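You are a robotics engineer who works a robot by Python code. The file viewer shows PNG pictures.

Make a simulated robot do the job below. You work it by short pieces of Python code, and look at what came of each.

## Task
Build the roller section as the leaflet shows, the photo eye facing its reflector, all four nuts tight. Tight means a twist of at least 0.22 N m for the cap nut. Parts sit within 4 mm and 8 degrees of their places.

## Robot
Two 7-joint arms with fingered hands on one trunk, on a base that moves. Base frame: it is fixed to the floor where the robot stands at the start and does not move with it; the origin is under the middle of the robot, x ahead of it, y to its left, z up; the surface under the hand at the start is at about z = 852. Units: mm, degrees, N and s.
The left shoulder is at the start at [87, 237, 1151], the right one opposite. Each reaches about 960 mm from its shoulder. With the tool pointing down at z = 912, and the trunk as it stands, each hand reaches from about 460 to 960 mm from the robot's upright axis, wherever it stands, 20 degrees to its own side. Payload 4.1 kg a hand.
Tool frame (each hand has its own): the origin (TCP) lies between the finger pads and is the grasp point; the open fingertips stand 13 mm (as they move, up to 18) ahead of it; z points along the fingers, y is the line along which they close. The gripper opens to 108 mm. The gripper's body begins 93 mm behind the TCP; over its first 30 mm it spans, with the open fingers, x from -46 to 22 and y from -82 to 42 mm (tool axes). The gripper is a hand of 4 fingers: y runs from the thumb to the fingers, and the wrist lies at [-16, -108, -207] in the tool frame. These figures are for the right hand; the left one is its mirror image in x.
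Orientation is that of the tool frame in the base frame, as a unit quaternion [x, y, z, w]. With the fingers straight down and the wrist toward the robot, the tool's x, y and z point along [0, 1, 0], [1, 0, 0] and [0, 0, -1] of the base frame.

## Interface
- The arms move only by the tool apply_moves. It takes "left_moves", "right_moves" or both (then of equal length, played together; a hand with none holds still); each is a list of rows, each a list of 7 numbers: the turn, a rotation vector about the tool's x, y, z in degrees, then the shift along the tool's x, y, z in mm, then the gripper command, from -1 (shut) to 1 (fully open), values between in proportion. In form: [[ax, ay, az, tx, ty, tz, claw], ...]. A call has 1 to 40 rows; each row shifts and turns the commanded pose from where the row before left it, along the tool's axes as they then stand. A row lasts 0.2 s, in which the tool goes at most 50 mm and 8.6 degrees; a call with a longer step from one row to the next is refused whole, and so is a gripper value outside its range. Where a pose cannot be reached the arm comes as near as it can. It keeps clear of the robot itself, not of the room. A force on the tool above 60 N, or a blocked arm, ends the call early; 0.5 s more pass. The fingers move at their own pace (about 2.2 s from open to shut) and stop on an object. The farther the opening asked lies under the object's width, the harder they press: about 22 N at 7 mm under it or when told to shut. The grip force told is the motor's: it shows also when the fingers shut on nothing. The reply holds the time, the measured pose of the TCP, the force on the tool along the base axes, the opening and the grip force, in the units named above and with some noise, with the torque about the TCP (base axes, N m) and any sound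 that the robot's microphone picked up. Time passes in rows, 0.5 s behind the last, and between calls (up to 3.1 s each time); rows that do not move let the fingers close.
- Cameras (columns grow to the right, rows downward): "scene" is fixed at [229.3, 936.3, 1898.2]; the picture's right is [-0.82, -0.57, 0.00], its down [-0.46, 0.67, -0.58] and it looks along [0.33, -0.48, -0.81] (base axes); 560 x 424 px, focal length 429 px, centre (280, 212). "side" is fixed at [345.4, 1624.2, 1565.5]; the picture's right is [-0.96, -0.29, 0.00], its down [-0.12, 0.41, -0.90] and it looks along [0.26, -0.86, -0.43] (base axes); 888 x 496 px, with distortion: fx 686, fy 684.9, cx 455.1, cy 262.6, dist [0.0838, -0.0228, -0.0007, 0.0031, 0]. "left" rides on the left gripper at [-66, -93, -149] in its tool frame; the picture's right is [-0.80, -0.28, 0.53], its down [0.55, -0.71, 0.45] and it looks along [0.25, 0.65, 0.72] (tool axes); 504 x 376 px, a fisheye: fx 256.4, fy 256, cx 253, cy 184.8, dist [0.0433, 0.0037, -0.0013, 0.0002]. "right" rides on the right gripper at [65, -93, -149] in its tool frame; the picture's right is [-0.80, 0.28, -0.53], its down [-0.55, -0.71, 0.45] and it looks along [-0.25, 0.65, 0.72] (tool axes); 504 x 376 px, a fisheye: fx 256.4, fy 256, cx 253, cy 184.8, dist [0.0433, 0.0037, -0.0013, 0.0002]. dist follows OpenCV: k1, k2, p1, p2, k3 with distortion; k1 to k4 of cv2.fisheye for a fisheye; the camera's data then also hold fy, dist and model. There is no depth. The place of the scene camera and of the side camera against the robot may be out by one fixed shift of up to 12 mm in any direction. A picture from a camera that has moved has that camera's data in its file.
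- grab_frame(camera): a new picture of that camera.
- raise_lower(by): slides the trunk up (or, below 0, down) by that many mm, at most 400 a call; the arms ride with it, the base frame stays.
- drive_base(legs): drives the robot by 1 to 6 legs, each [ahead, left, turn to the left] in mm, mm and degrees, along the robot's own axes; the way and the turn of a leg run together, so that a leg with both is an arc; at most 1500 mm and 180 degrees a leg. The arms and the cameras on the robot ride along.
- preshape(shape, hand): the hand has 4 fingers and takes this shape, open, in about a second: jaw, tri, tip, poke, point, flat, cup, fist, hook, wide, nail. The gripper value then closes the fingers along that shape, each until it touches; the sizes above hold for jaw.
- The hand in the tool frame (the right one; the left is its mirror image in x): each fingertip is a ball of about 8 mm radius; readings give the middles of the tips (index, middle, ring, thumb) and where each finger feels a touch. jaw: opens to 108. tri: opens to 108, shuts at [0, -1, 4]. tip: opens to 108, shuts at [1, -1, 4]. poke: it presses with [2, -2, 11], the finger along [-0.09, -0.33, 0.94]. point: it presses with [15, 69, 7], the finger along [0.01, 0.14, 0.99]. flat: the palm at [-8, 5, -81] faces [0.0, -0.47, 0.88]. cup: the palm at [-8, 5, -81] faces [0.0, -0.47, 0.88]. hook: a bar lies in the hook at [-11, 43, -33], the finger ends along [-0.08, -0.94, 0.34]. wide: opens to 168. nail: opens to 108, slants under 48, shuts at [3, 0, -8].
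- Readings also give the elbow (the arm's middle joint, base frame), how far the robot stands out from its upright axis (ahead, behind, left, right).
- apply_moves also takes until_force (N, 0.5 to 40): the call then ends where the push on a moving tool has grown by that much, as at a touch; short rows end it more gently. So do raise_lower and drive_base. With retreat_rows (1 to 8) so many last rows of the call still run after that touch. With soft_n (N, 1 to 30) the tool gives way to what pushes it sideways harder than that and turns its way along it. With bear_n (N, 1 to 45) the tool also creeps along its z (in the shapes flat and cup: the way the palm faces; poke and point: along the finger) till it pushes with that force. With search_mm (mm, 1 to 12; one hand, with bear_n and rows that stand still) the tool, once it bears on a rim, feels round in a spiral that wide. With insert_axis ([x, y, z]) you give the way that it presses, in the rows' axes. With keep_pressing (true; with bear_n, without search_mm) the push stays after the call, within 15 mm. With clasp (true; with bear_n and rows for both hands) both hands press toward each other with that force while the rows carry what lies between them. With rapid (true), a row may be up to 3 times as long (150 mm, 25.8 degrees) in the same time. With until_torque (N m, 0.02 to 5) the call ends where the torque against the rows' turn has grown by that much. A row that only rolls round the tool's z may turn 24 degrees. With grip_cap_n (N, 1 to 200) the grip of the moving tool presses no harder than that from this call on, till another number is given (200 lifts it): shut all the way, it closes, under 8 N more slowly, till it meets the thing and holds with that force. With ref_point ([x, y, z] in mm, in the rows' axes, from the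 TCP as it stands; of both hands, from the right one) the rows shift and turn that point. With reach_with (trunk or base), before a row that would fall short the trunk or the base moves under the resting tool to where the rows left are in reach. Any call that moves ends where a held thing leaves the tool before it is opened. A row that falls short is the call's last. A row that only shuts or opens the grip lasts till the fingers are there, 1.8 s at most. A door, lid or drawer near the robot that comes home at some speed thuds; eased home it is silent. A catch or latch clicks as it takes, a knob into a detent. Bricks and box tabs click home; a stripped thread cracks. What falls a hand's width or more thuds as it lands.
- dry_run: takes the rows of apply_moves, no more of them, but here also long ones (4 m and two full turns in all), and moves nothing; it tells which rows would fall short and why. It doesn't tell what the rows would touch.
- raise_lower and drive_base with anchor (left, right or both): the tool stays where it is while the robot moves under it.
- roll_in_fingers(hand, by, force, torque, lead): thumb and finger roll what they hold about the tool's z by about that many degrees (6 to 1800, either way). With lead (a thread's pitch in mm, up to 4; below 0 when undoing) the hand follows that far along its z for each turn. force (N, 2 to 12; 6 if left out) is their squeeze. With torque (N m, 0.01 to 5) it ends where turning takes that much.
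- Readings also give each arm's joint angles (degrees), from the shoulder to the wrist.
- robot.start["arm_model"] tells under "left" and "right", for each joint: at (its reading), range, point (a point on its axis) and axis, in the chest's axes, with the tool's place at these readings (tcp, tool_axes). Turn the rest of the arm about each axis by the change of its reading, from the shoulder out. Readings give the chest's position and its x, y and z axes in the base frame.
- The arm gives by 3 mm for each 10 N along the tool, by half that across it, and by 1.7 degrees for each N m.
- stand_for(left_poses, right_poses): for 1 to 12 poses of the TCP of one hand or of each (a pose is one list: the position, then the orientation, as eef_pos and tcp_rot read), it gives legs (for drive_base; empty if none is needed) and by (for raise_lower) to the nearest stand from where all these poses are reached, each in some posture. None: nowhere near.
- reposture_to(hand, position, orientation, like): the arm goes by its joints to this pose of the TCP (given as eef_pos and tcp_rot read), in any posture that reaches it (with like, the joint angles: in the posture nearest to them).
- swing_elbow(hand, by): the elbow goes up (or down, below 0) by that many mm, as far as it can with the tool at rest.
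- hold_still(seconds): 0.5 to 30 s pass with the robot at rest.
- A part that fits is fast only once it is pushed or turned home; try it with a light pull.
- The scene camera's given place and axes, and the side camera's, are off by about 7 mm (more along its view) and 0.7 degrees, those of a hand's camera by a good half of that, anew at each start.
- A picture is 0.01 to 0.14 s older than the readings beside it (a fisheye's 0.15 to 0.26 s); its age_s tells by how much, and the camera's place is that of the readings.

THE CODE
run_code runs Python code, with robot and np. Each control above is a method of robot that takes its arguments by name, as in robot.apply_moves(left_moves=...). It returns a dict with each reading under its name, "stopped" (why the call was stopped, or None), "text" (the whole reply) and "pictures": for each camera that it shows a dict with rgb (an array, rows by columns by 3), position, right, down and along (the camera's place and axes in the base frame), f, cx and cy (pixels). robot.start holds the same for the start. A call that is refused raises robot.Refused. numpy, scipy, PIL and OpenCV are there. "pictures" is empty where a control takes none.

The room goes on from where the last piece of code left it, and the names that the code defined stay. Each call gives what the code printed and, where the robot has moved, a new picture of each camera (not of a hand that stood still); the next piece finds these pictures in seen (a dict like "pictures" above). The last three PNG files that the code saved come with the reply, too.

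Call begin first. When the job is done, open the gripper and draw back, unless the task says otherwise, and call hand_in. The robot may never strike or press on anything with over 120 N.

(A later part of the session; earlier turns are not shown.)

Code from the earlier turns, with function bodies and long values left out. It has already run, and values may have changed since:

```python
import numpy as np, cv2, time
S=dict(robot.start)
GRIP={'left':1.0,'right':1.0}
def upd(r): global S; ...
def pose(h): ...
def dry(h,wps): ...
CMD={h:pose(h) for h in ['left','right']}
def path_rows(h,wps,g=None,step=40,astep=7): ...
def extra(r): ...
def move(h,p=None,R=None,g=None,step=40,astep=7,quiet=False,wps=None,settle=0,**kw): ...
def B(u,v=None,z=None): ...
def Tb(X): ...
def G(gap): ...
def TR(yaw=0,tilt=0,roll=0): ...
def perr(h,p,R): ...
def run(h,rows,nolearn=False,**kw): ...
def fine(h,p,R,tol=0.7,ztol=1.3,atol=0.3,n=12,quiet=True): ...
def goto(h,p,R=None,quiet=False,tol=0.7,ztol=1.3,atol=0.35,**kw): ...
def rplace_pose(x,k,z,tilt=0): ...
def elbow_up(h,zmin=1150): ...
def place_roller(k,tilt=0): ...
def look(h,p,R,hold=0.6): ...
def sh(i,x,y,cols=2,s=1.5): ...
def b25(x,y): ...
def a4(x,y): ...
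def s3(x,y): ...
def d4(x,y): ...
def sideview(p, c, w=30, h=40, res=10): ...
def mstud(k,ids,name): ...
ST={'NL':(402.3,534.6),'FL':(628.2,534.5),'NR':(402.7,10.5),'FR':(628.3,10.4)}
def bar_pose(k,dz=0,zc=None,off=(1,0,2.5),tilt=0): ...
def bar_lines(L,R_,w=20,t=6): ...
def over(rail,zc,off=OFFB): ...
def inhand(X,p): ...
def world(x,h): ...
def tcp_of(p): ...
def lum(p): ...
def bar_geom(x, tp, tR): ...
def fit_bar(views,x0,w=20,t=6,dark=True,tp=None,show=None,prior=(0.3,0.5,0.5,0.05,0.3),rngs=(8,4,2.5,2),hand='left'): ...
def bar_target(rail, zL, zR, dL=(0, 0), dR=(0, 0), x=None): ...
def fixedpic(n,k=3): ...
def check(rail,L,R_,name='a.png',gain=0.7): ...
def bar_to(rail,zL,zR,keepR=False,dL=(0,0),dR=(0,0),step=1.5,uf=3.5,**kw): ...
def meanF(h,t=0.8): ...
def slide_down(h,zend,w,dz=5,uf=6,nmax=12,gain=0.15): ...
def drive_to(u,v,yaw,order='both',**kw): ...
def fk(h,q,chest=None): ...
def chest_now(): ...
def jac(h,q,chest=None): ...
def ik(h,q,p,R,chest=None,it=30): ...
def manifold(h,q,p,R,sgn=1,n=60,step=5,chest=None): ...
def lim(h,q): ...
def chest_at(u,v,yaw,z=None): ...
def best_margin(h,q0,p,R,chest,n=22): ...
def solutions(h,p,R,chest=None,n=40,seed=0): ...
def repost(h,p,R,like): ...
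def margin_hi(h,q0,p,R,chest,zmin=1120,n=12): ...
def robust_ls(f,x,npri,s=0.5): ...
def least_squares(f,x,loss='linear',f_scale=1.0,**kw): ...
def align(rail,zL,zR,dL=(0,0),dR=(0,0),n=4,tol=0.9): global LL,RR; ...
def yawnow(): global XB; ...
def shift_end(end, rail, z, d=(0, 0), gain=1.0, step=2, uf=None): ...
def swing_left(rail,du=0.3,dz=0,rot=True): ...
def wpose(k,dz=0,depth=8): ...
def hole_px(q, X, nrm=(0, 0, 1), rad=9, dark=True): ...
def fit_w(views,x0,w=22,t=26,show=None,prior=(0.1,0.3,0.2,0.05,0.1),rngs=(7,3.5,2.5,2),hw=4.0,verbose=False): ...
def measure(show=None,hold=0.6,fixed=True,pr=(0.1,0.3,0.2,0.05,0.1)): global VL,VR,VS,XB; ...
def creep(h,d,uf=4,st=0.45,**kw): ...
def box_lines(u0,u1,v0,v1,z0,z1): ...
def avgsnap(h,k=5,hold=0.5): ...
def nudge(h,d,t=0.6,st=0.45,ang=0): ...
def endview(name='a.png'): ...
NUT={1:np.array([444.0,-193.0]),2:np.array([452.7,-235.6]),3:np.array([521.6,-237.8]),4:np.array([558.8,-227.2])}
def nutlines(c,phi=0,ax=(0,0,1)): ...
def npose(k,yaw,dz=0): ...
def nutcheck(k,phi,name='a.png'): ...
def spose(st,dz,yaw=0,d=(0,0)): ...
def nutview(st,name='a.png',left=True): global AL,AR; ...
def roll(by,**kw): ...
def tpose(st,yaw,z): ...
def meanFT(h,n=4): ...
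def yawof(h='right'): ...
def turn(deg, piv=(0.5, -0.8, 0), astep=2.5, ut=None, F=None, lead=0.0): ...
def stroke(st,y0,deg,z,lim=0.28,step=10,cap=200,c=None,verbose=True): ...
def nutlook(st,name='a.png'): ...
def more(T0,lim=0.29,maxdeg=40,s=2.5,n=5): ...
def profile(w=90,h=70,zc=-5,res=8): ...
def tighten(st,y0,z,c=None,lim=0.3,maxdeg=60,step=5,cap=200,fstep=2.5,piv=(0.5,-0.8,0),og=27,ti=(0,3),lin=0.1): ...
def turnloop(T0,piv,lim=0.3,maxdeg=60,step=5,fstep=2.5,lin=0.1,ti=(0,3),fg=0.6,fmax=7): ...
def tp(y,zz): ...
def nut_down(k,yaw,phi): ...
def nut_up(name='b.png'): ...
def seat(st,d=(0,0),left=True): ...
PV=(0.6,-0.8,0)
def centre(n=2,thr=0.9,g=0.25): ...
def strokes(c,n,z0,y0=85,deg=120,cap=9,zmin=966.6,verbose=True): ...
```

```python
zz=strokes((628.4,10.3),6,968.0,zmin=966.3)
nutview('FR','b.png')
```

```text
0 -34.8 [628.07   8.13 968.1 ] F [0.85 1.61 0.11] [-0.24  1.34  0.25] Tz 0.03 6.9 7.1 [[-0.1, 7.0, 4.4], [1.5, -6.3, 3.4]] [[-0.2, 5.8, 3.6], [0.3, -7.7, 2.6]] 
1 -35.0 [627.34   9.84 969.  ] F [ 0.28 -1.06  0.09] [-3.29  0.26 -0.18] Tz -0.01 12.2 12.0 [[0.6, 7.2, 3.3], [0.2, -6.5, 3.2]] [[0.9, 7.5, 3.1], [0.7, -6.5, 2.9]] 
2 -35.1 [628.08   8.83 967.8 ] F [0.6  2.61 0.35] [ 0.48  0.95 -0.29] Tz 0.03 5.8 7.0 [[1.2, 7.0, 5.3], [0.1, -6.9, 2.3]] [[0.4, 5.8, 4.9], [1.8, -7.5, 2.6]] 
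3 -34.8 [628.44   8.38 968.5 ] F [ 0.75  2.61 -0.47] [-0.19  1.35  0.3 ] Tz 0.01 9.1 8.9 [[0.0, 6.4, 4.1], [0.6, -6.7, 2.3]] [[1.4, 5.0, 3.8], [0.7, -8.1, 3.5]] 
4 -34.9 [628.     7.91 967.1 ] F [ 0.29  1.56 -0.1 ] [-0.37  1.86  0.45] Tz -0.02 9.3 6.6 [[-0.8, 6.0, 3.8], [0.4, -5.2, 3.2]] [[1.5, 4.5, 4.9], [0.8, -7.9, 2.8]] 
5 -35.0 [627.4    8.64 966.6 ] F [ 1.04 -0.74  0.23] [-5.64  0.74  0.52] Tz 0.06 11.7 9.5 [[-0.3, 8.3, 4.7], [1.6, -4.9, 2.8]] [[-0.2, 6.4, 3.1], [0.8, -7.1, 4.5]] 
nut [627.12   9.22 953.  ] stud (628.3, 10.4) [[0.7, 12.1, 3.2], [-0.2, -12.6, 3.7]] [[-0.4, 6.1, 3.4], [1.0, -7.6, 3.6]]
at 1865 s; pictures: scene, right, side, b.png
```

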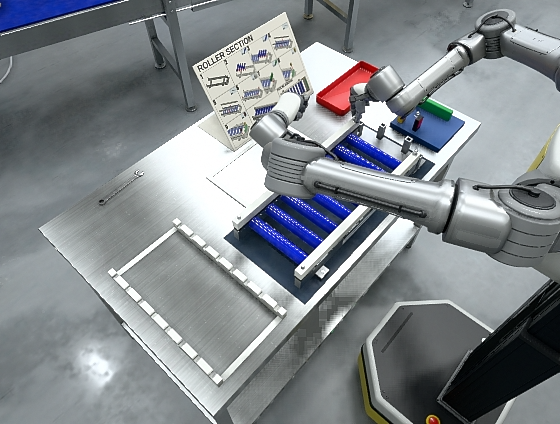

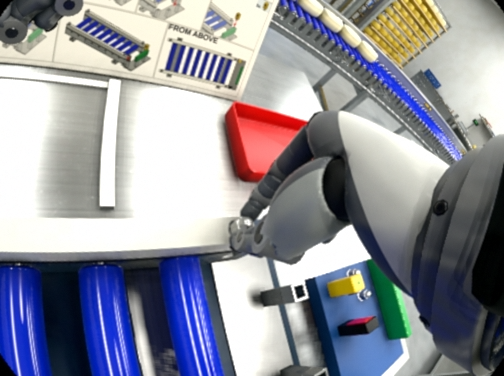

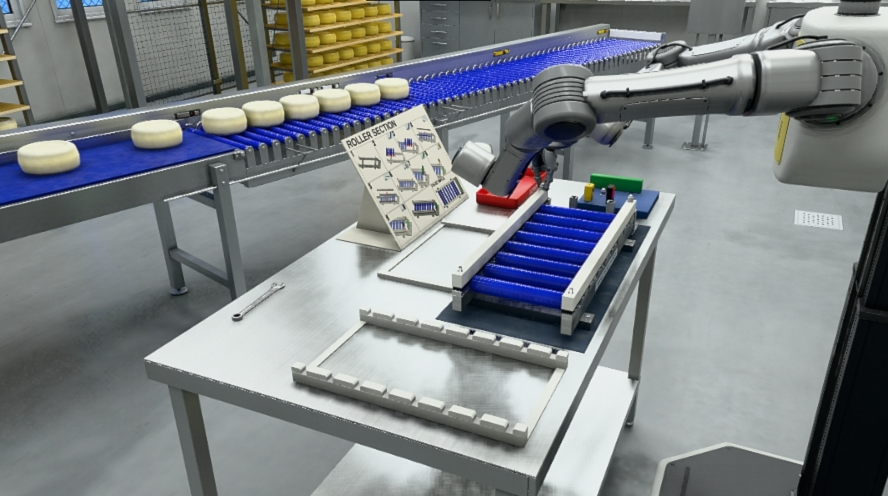

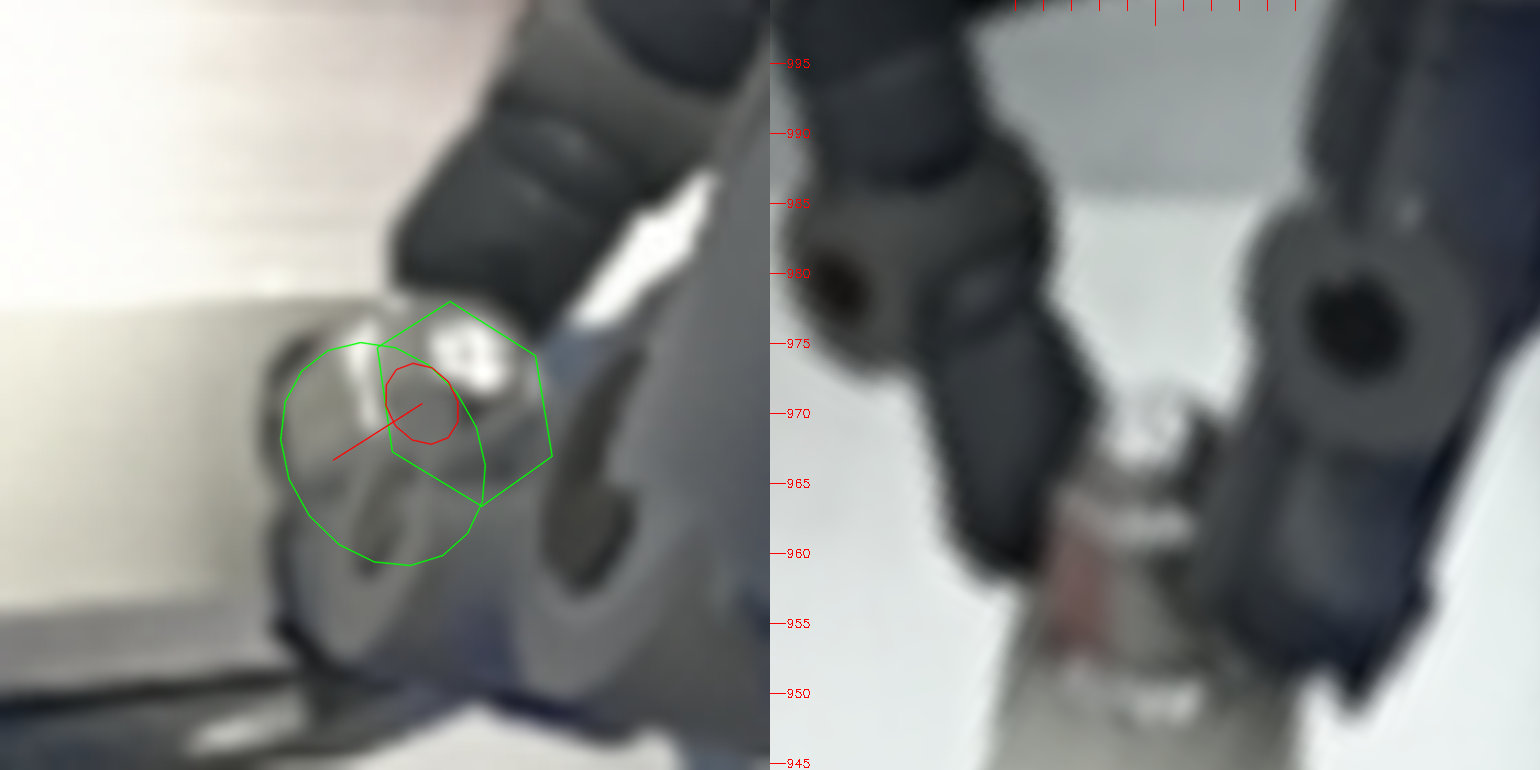

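```python
def snug(c,y0=85,z=966.4,lim=0.165,maxdeg=100):
    def tp(y,zz): R=TR(y,0); return B(*c,zz)-R.apply(PV),R
    run('right',[[0,0,0,0,0,0,float(G(26))]]*2)
    ya=yawof()
    move('right',wps=[tp(y,z+0.5) for y in np.linspace(ya,y0,int(abs(y0-ya)/7.4)+2)[1:]],astep=8,quiet=True)
    goto('right',*tp(y0,z),tol=1.0,ztol=0.8,quiet=True)
    F0,T0=meanFT('right',6)
    run('right',[[0,0,0,0,0,0,-1.]]*2,grip_cap_n=200)
    return turnloop(T0[2],PV,lim=lim,maxdeg=maxdeg,step=12,fstep=5,lin=0.1,fg=0)
for k in range(3):
    best,done=snug((628.4,10.3)); print(best,done)
    if best>0.15 or done<99: break
```

```text
grip 84.7 [629.9   10.29 965.  ] F [ 2.22 -0.32 -0.1 ] T0 0.005 10.5 21.8 [[2.8, 6.8, 4.6], [0.7, -5.9, 1.5]] [[3.1, 10.2, 3.5], [1.0, -11.7, 2.0]]
   72.7 966.0 F [ 1.73 -0.89 -0.12] Tz -0.002 10.0 22.3 [[0.5, 7.0, 3.7], [1.4, -5.7, 1.9]]  
   60.7 966.1 F [-2.24  0.68  0.13] Tz 0.015 10.0 22.2 [[0.9, 6.9, 4.6], [0.3, -6.5, 1.3]]  
   48.7 965.9 F [-1.37 -1.58 -0.24] Tz 0.012 10.0 21.6 [[1.5, 7.3, 3.4], [1.1, -6.0, 2.2]]  
   36.8 966.1 F [-1.18 -1.61  0.  ] Tz 0.015 10.0 22.0 [[1.3, 7.0, 4.5], [1.3, -5.5, 2.1]]  
   24.8 966.1 F [-0.45 -2.48  0.14] Tz 0.005 9.9 22.3 [[0.0, 6.4, 4.2], [0.8, -5.3, 2.4]]  
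   12.6 966.2 F [-2.18 -0.81  0.05] Tz 0.028 9.9 21.3 [[1.2, 7.0, 4.3], [1.8, -6.8, 1.5]]  
   0.6 966.1 F [-2.31 -0.97  0.13] Tz 0.022 10.0 21.9 [[1.4, 7.1, 4.6], [0.5, -6.1, 2.4]]  
   -11.3 966.2 F [-2.98 -1.22  0.02] Tz 0.005 10.0 21.8 [[0.6, 6.8, 4.3], [0.8, -6.5, 1.2]]  
   -15.1 966.1 F [-3.19 -0.77  0.08] Tz 0.012 10.0 21.5 [[0.4, 6.3, 3.2], [0.7, -6.5, 2.3]]  
0.028333333333333332 100
grip 85.0 [629.66  12.07 966.3 ] F [0.26 0.64 0.11] T0 0.002 7.4 21.9 [[-0.3, 6.4, 4.9], [2.3, -8.5, 2.8]] [[0.5, 10.6, 4.7], [-0.3, -12.5, 3.1]]
   73.2 966.3 F [ 1.1   0.7  -0.21] Tz 0.048 7.4 22.4 [[-0.2, 4.6, 4.2], [1.4, -8.1, 2.7]]  
   61.3 966.2 F [-0.33  1.14 -0.16] Tz 0.065 7.6 21.9 [[0.2, 5.1, 4.4], [1.5, -8.6, 3.5]]  
   49.2 966.0 F [ 1.47 -0.43 -0.39] Tz 0.085 8.0 21.8 [[0.2, 4.9, 3.7], [2.1, -8.3, 2.5]]  
   37.2 966.1 F [ 2.56 -0.59  0.18] Tz 0.118 7.6 21.4 [[-0.1, 6.0, 3.5], [2.2, -7.8, 3.4]]  
   32.2 966.0 F [ 2.77 -0.07  0.19] Tz 0.112 7.6 22.1 [[-0.1, 6.3, 4.5], [2.2, -8.4, 2.2]]  
   27.5 966.0 F [ 1.57  0.93 -0.17] Tz 0.108 7.7 21.8 [[-0.4, 6.2, 3.2], [0.5, -8.1, 2.9]]  
   21.9 967.2 F [-7.53 12.39  0.58] Tz -0.052 0.0 22.4 [[-0.5, -5.5, 6.2], None]  
0.11833333333333333 63
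at 1941 s; pictures: scene, right, side
```

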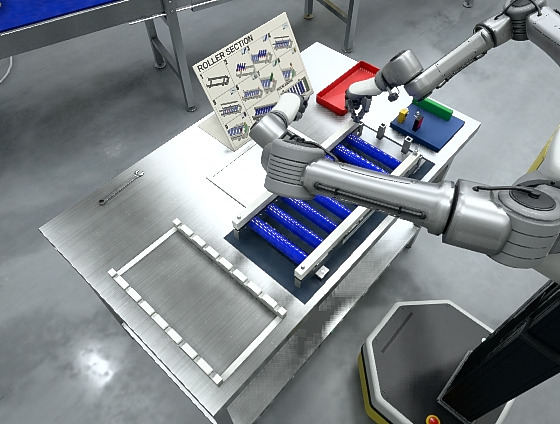

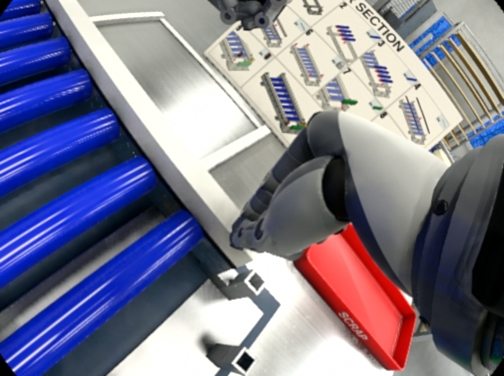

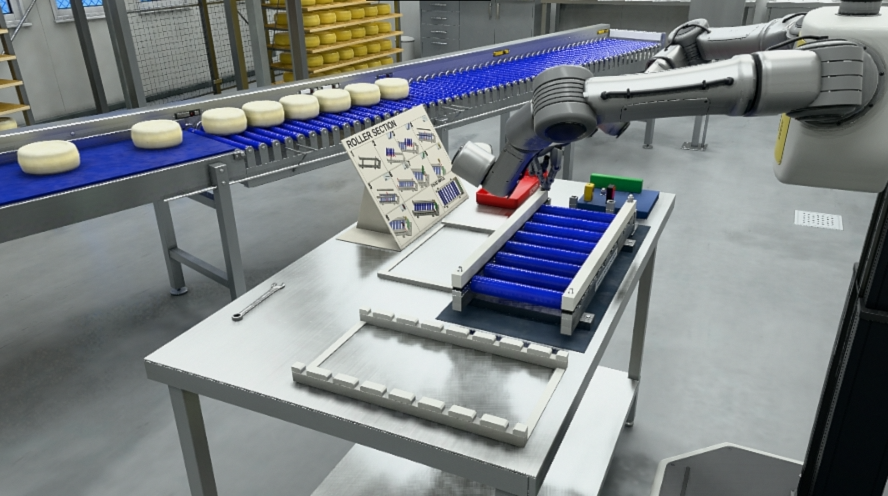

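```python
NPV=(1.8,-0.4,0)
def snug_nail(c,y0=85,lim=0.175,maxdeg=75,first=True):
    def tp(y,zz): R=TR(y,0); return B(*c,zz)-R.apply(NPV),R
    global ZN
    if first:
        run('right',[[0,0,0,0,0,0,float(G(27))]]*2)
        p,R=CMD['right']; move('right',np.r_[p[:2],992],R,step=6,quiet=True)
        upd(robot.preshape(shape='nail',hand='right')); GRIP['right']=1
    run('right',[[0,0,0,0,0,0,float(G(25))]]*2)
    ya=yawof(); z=985 if first else ZN+1
    move('right',wps=[tp(y,z) for y in np.linspace(ya,y0,int(abs(y0-ya)/7.4)+2)[1:]],astep=8,quiet=True)
    if first:
        r=move('right',*tp(y0,959),step=5,until_force=3,quiet=True)
        if r['stopped']: return 0,0
        goto('right',*tp(y0,959),tol=0.9,quiet=True)
        r=creep('right',[0,0,-9],uf=2.5); print(S['right_touch']); ZN=pose('right')[0][2]+0.9
        nudge('right',(0,0,0.9))
    else: goto('right',*tp(y0,ZN),tol=0.9,ztol=0.7,quiet=True)
    F0,T0=meanFT('right',6)
    run('right',[[0,0,0,0,0,0,-1.]]*2,grip_cap_n=200)
    return turnloop(T0[2],NPV,lim=lim,maxdeg=maxdeg,step=8,fstep=4,lin=0.12,fg=0.3)
print(snug_nail((628.4,10.3)))
```

```text
creep [630.52  10.17 953.9 ] stopped in row 18 (right hand): the force on the tool changed by as much as was asked; the commanded pose now lies on the row's line, as far along as the tool got [0.2, -0.3, 0.7]
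[[5.0, 18.5, 0.8], None, None, None]
 nudge (0, 0, 0.9) [630.54  10.07 953.9 ] F [-0.26  0.74  1.17] [0.01, 0.0, 0.01]
grip 85.0 [629.44  11.44 953.2 ] F [ 1.56 -0.1   0.04] T0 0.012 9.9 22.3 [[0.2, 8.2, -1.3], [1.5, -6.7, -9.1]] [[2.8, 12.1, -7.1], [0.9, -12.8, -9.2]]
   77.0 953.1 F [-2.79 -0.06 -0.07] Tz 0.042 9.1 21.3 [[0.9, 7.2, -5.5], [0.4, -6.5, -7.2]]  
   69.0 954.2 F [-3.14  2.8   0.02] Tz 0.065 7.9 21.6 [[1.2, 8.0, -5.2], [-0.8, -7.2, -3.7]]  
   61.1 956.3 F [-4.63  3.38  0.08] Tz -0.072 7.9 22.0 [[1.8, 7.4, -7.5], [-1.1, -7.6, -3.8]]  
   52.9 953.9 F [ 3.19 -1.43  0.12] Tz -0.025 9.1 22.3 [[3.4, 7.5, -6.1], [0.1, -7.0, -5.7]]  
   45.0 954.0 F [ 2.79 -0.12  0.05] Tz 0.082 9.1 21.3 [[1.3, 7.3, -4.8], [1.4, -6.5, -8.6]]  
   37.3 954.4 F [ 2.56 -0.14  0.16] Tz 0.108 9.1 22.1 [[-0.3, 6.4, -5.3], [1.3, -5.7, -9.1]]  
   29.1 954.2 F [ 1.86  0.06 -0.04] Tz 0.102 8.6 21.8 [[1.2, 8.8, -3.7], [2.2, -6.2, -8.4]]  
   21.3 954.6 F [-0.27  2.42  0.01] Tz 0.092 8.8 22.3 [[0.8, 8.3, -2.8], [2.1, -5.5, -8.8]]  
   13.1 954.5 F [-0.43  4.99  0.28] Tz 0.118 8.9 21.9 [[-2.4, 8.4, -1.1], [-1.0, -6.9, -4.4]]  
   10.5 954.5 F [ 2.57  8.3  -0.21] Tz 0.165 8.1 21.7 [[-1.8, 8.1, -1.7], [-1.9, -7.6, -3.3]]  
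(np.float64(0.165), 75)
at 1994 s; pictures: scene, right, side
```

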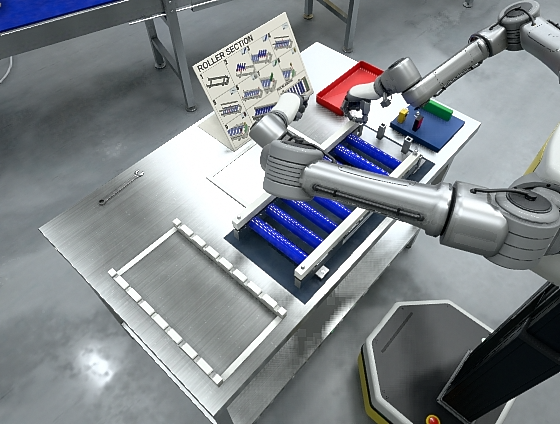

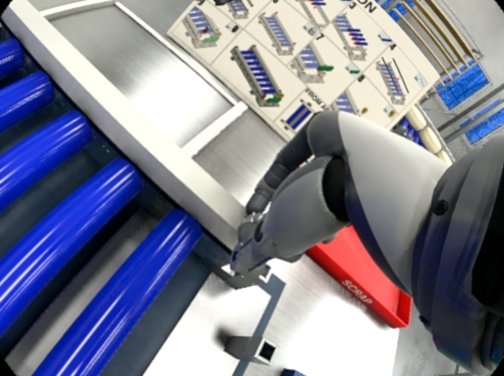

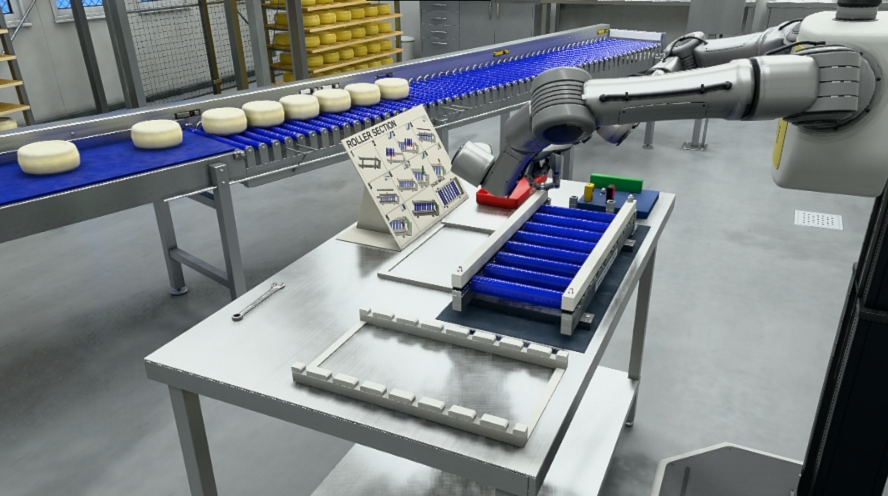

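```python
def leave(st):
    run('right',[[0,0,0,0,0,0,float(G(25))]]*2)
    p,R=CMD['right']; move('right',p+[0,0,45],R,step=6,quiet=True)
    move('right',B(*ST[st],1005),TR(0,0),astep=7,quiet=True)
    upd(robot.preshape(shape='tip',hand='right')); GRIP['right']=1
    run('right',[[0,0,0,0,0,0,float(G(21))]]*2)
    nutlook(st,'b.png')
leave('FR')
p,R=npose(4,-28,32); print(dry('right',[(B(580,-130,1030),TR(-15,0)),(p+[0,0,60],R),(p,R),(p-[0,0,34],R)]))
move('right',wps=[(B(580,-130,1030),TR(-15,0)),(p+[0,0,60],R)],quiet=True)
goto('right',p,R,step=10,until_force=4)
nutcheck(4,25); print(S['right_joint angles'])
```

```text
[ 524.21   71.89 1158.66] [ 616.92  288.12 1079.42]
every row is in reach
right fingertips at the last pose, as now bent (base frame): [[536.0, -311.0, 879.0], [513.0, -306.0, 934.0], [500.0, -318.0, 944.0], [506.0, -291.0, 881.0]]
goto right True T [ 558.12 -228.28  916.8 ] err [0.19 0.44 0.8 ] [0.1  0.05 0.04] elb [ 168. -420. 1278.] gap 19.2 tries 3
[47.6, 78.1, -84.3, 117.4, 23.0, -61.8, 107.4]
at 2011 s; pictures: scene, right, side, b.png, a.png
```

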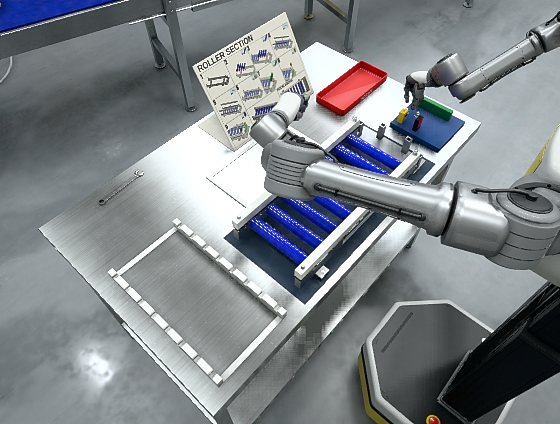

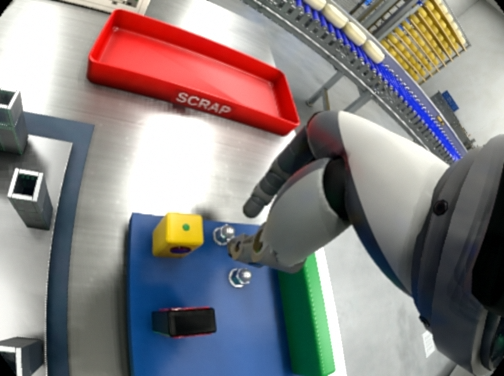

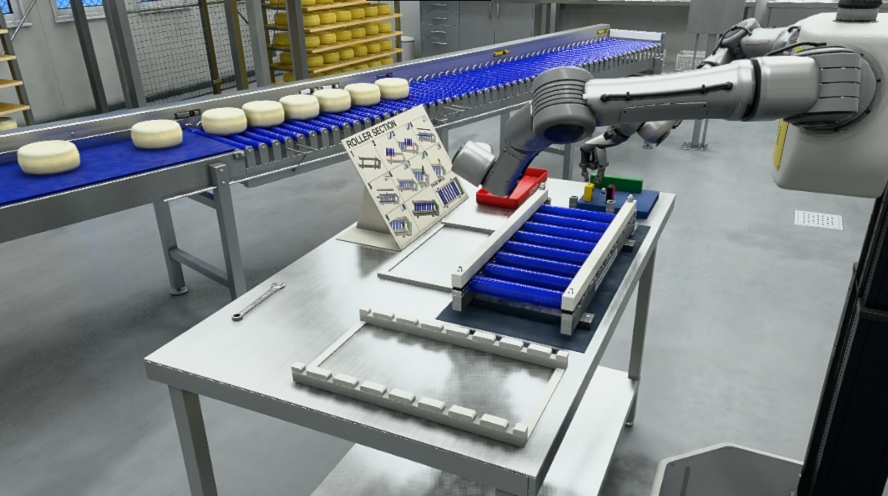

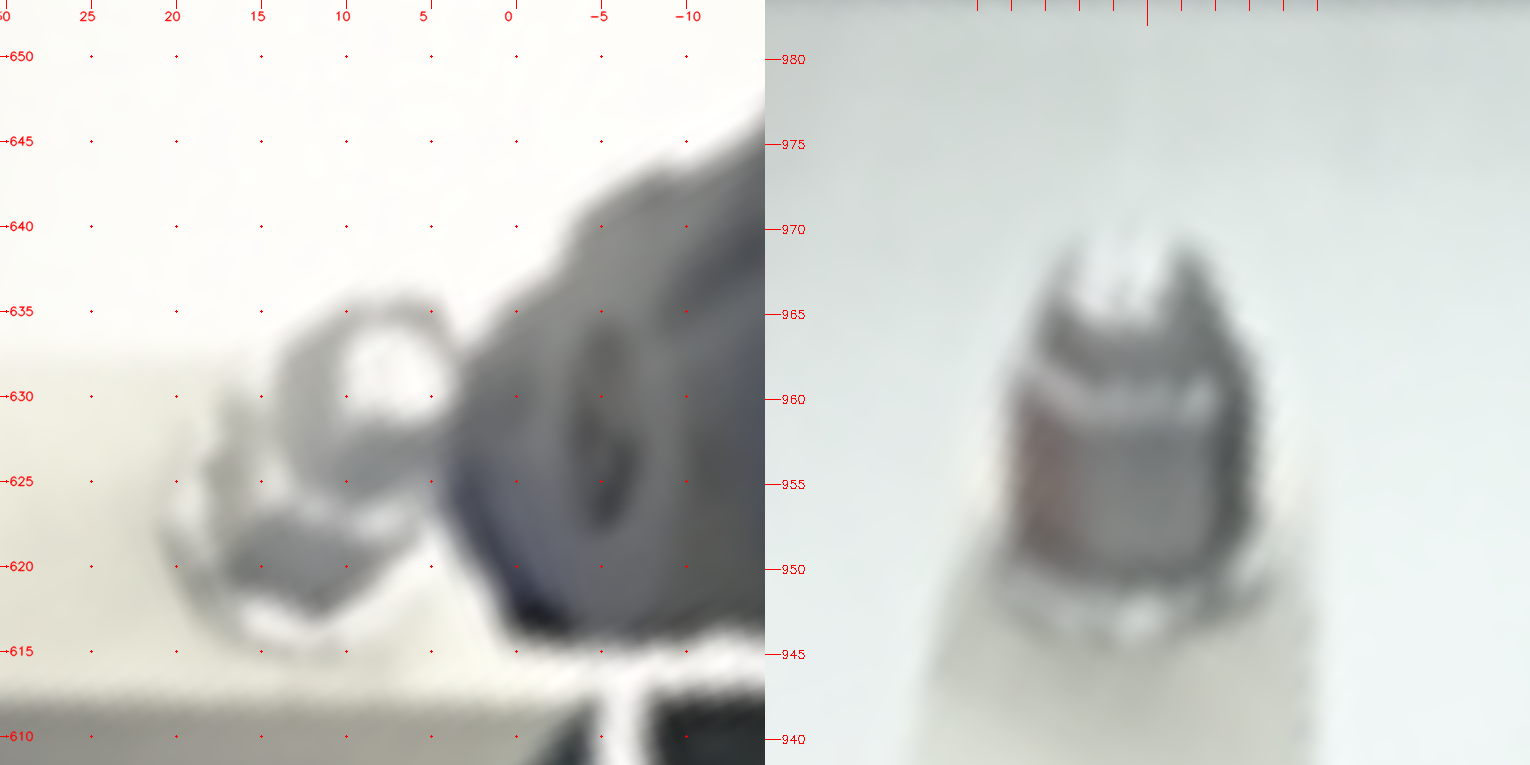

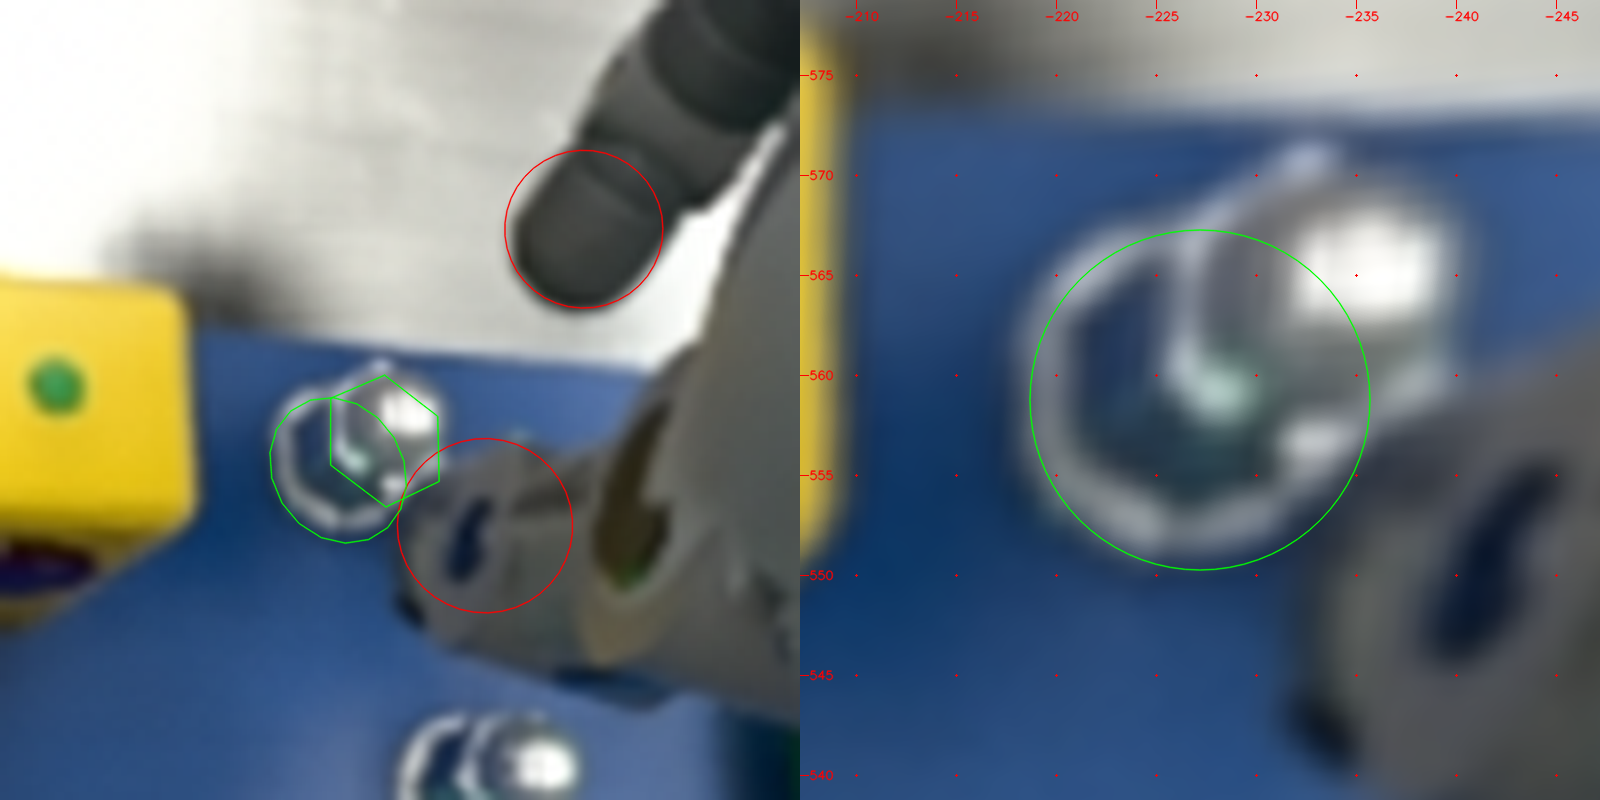

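```python
NUT[4]=np.array([559.5,-227.3])
ok=nut_down(4,-28,25); print(ok)
if ok: nut_up()
```

```text
goto right True T [ 558.51 -227.42  891.7 ] err [ 0.37 -0.55  0.9 ] [0.1  0.05 0.04] elb [ 173. -418. 1261.] gap 19.2 tries 3
 creep [ 559.89 -227.23  884.8 ] stopped in row 20 (right hand): the force on the tool changed by as much as was asked; the commanded pose now lies on the row's line, as far along as the tool got [-0.3, -0.3, 1.8]
[-0.34 -0.02  1.15] [None, None, None, [3.0, -22.9, 13.3]] [ 559.89 -227.23  884.8 ] [ 558.95 -227.91  885.6 ]
True
right t=2023.4 pos=[ 522.9 -301.   886.4] eul=[ -0.05  -0.1  -35.74] F=[-0.1, -1.2, 1.3] T=[0.0, -0.03, 0.01] gap=6.7 gf=8.2 elb=[ 172. -417. 1255.] stop=None [[0.8, 10.8, 4.2], [-9.0, -4.5, -61.0], [-27.4, -6.3, -69.3], [-0.4, -12.3, 2.9]] 
right t=2026.4 pos=[ 523.2 -300.2  954.9] eul=[ -0.05  -0.1  -35.74] F=[0.0, 0.8, -0.1] T=[0.0, -0.02, 0.01] gap=7.2 gf=7.4 elb=[ 161. -424. 1297.] stop=None 
[ 0.06 -0.11 -0.28] [[1.2, 5.6, 5.1], None, None, [0.3, -6.1, 3.2]] [[1.7, 12.6, 5.5], [-8.8, -3.5, -62.3], [-27.6, -4.8, -71.2], [-0.4, -12.3, 2.9]] 6.8
at 2028 s; pictures: scene, right, side, a.png, b.png
```

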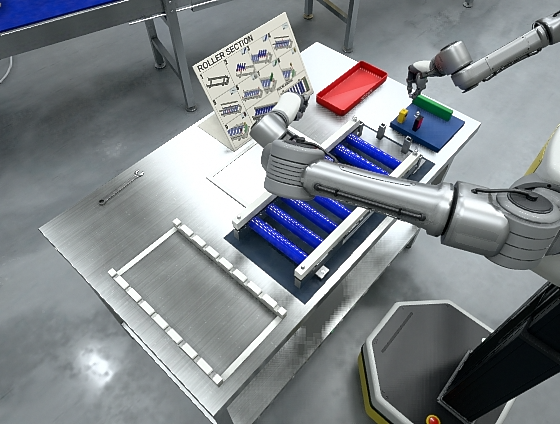

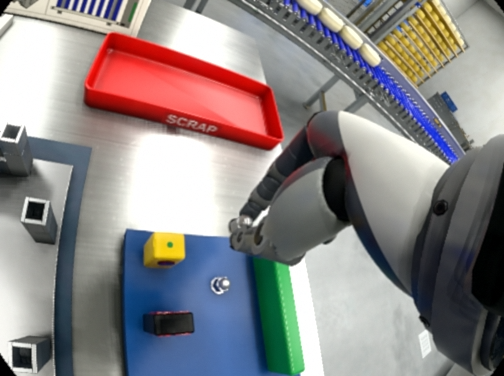

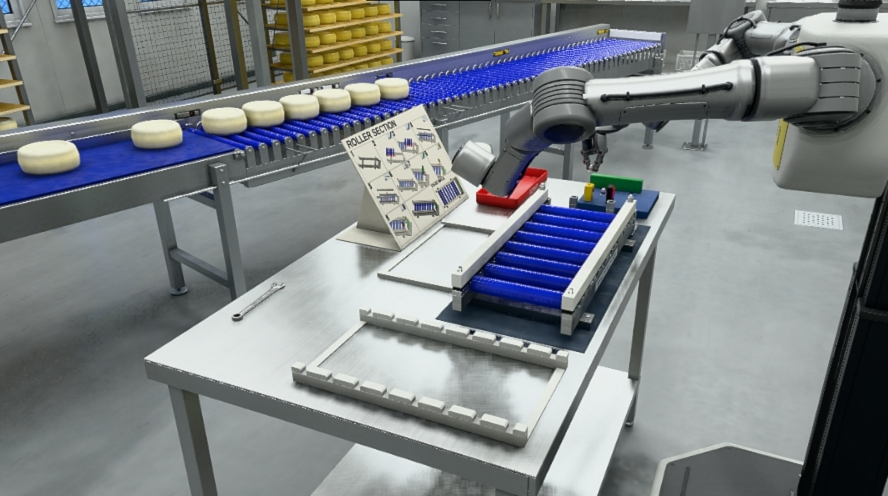

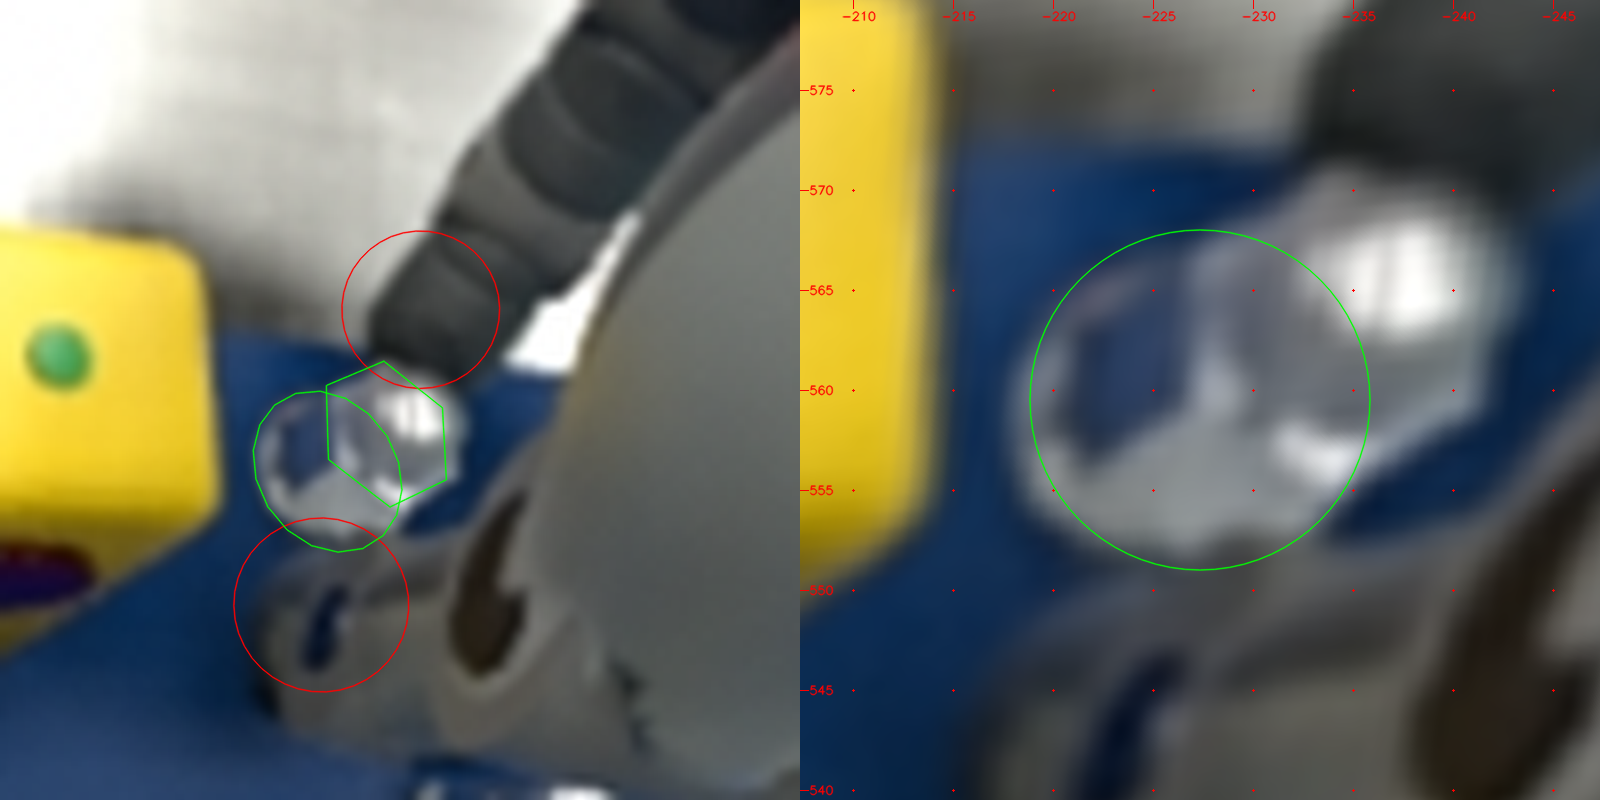

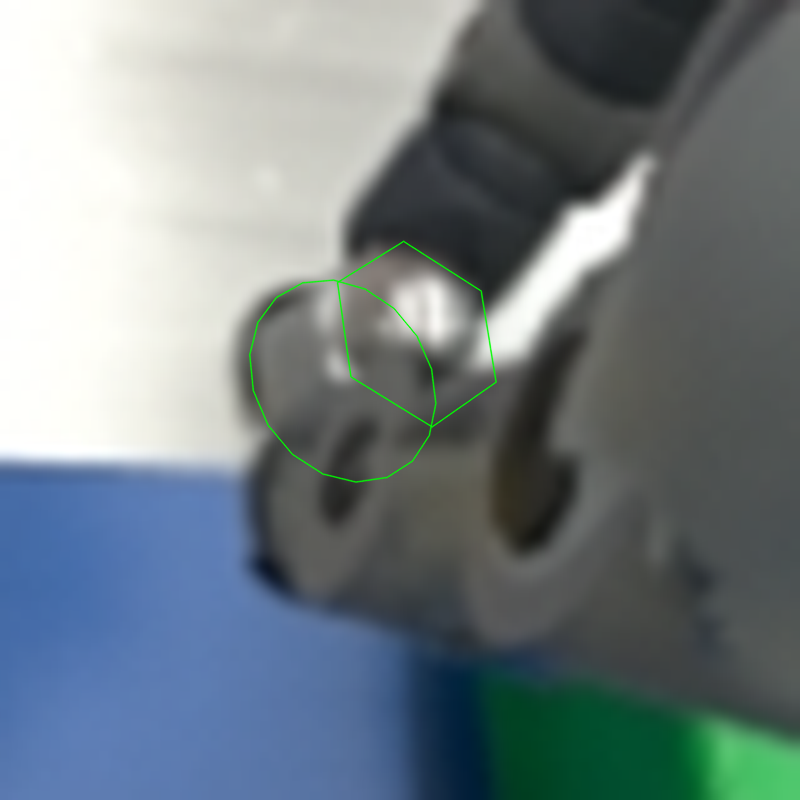

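```python
NX=np.array([0.7,0.0,14.0])
move('right',wps=[(B(560,-200,1040),TR(-20,0)),(B(620,5,1040),TR(0,0))],step=25,astep=4,quiet=True)
move('left',B(725,175,1035),TR(-70,-35),quiet=True)
drive_to(-23,714,0)
p,R=spose('FL',10)
wl=[(B(731,694,1015),TR(-70,-35))]; print(dry('left',wl)); move('left',wps=wl); print(S['left_joint angles'])
move('right',p+[0,0,40],R,step=25,astep=4,quiet=True)
goto('right',p,R,step=10,tol=0.7)
nutview('FL')
```

```text
base [-28.11 715.38] -0.1 None 
every row is in reach
left fingertips at the last pose, as now bent (base frame): [[811.0, 584.0, 1034.0], [819.0, 633.0, 1061.0], [834.0, 643.0, 1064.0], [811.0, 586.0, 1048.0]]
left t=2037.0 pos=[ 818.6  588.6 1014.5] eul=[  0.07 -35.02 -77.62] F=[0.7, -0.3, 0.8] T=[-0.04, 0.01, -0.01] gap=0.1 gf=0.1 elb=[ 572. 1005. 1294.] stop=None 
[82.0, 38.4, -110.5, 77.8, 57.6, 25.7, 32.4]
goto right True T [627.86 533.64 985.7 ] err [0.36 0.12 0.3 ] [ 0.16 -0.01  0.  ] elb [ 378.  179. 1262.] gap 6.5 tries 2
nut [627.76 534.28 971.6 ] stud (628.2, 534.5) [[1.8, 10.6, 5.2], [-0.4, -12.3, 2.9]] [[0.6, 5.6, 4.2], [-0.5, -6.2, 3.4]]
at 2041 s; pictures: scene, right, left, side, a.png
```

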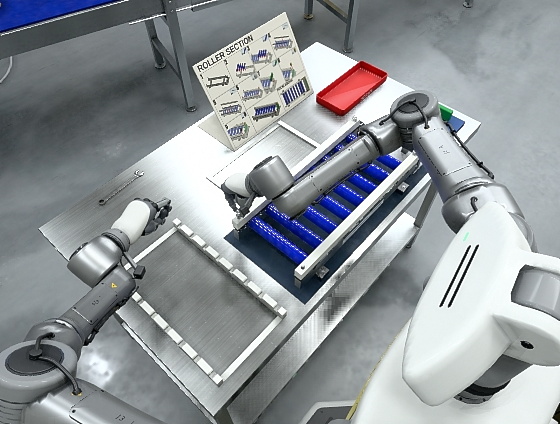

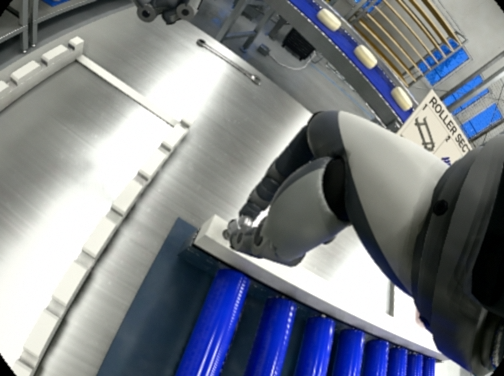

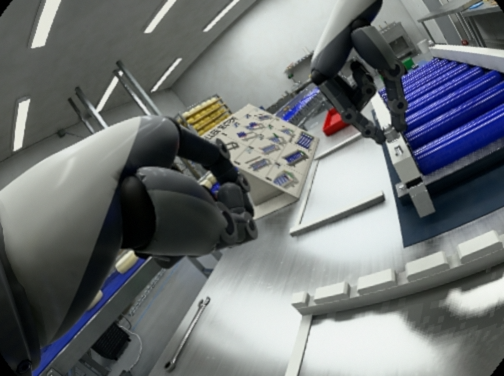

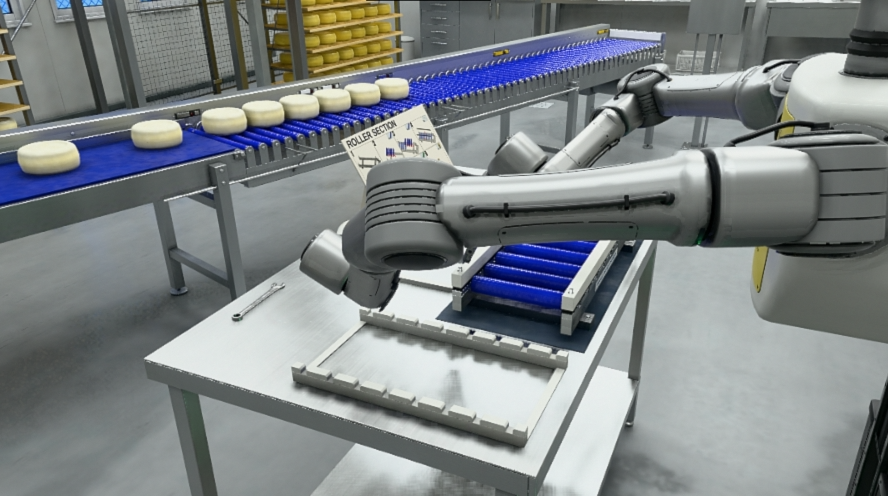

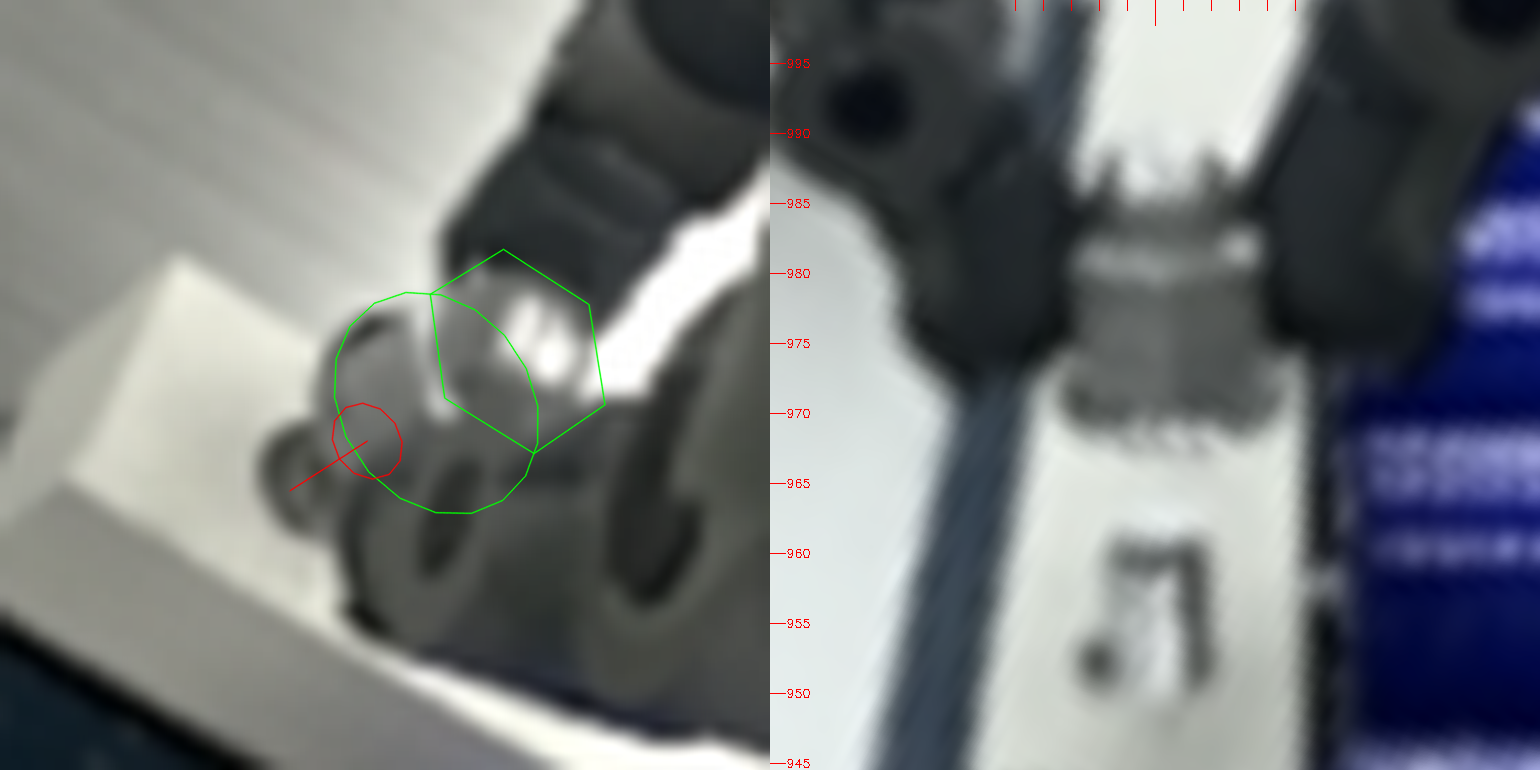

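```python
seat('FL',(0.7,-0.2))
```

```text
creep [626.47 534.26 980.6 ] None [0.2, 0.2, -1.1]
nut [626.47 534.92 966.6 ] stud (628.2, 534.5) [[1.8, 10.6, 5.2], [-0.4, -12.3, 2.9]] [[0.9, 5.9, 4.8], [0.2, -7.1, 2.0]]
 creep [628.9  532.67 971.  ] stopped in row 21 (right hand): the force on the tool changed by as much as was asked; the commanded pose now lies on the row's line, as far along as the tool got [0.8, -2.9, -1.3]
[ 1.31 -2.42 -0.92] [0.01, -0.03, 0.03] 5.8
nut [628.79 533.41 957.1 ] stud (628.2, 534.5) [[1.8, 10.6, 5.2], [-0.4, -12.3, 2.9]] [[1.4, 5.2, 4.2], [0.4, -7.4, 3.7]]
at 2052 s; pictures: scene, right, side, a.png, b.png
```

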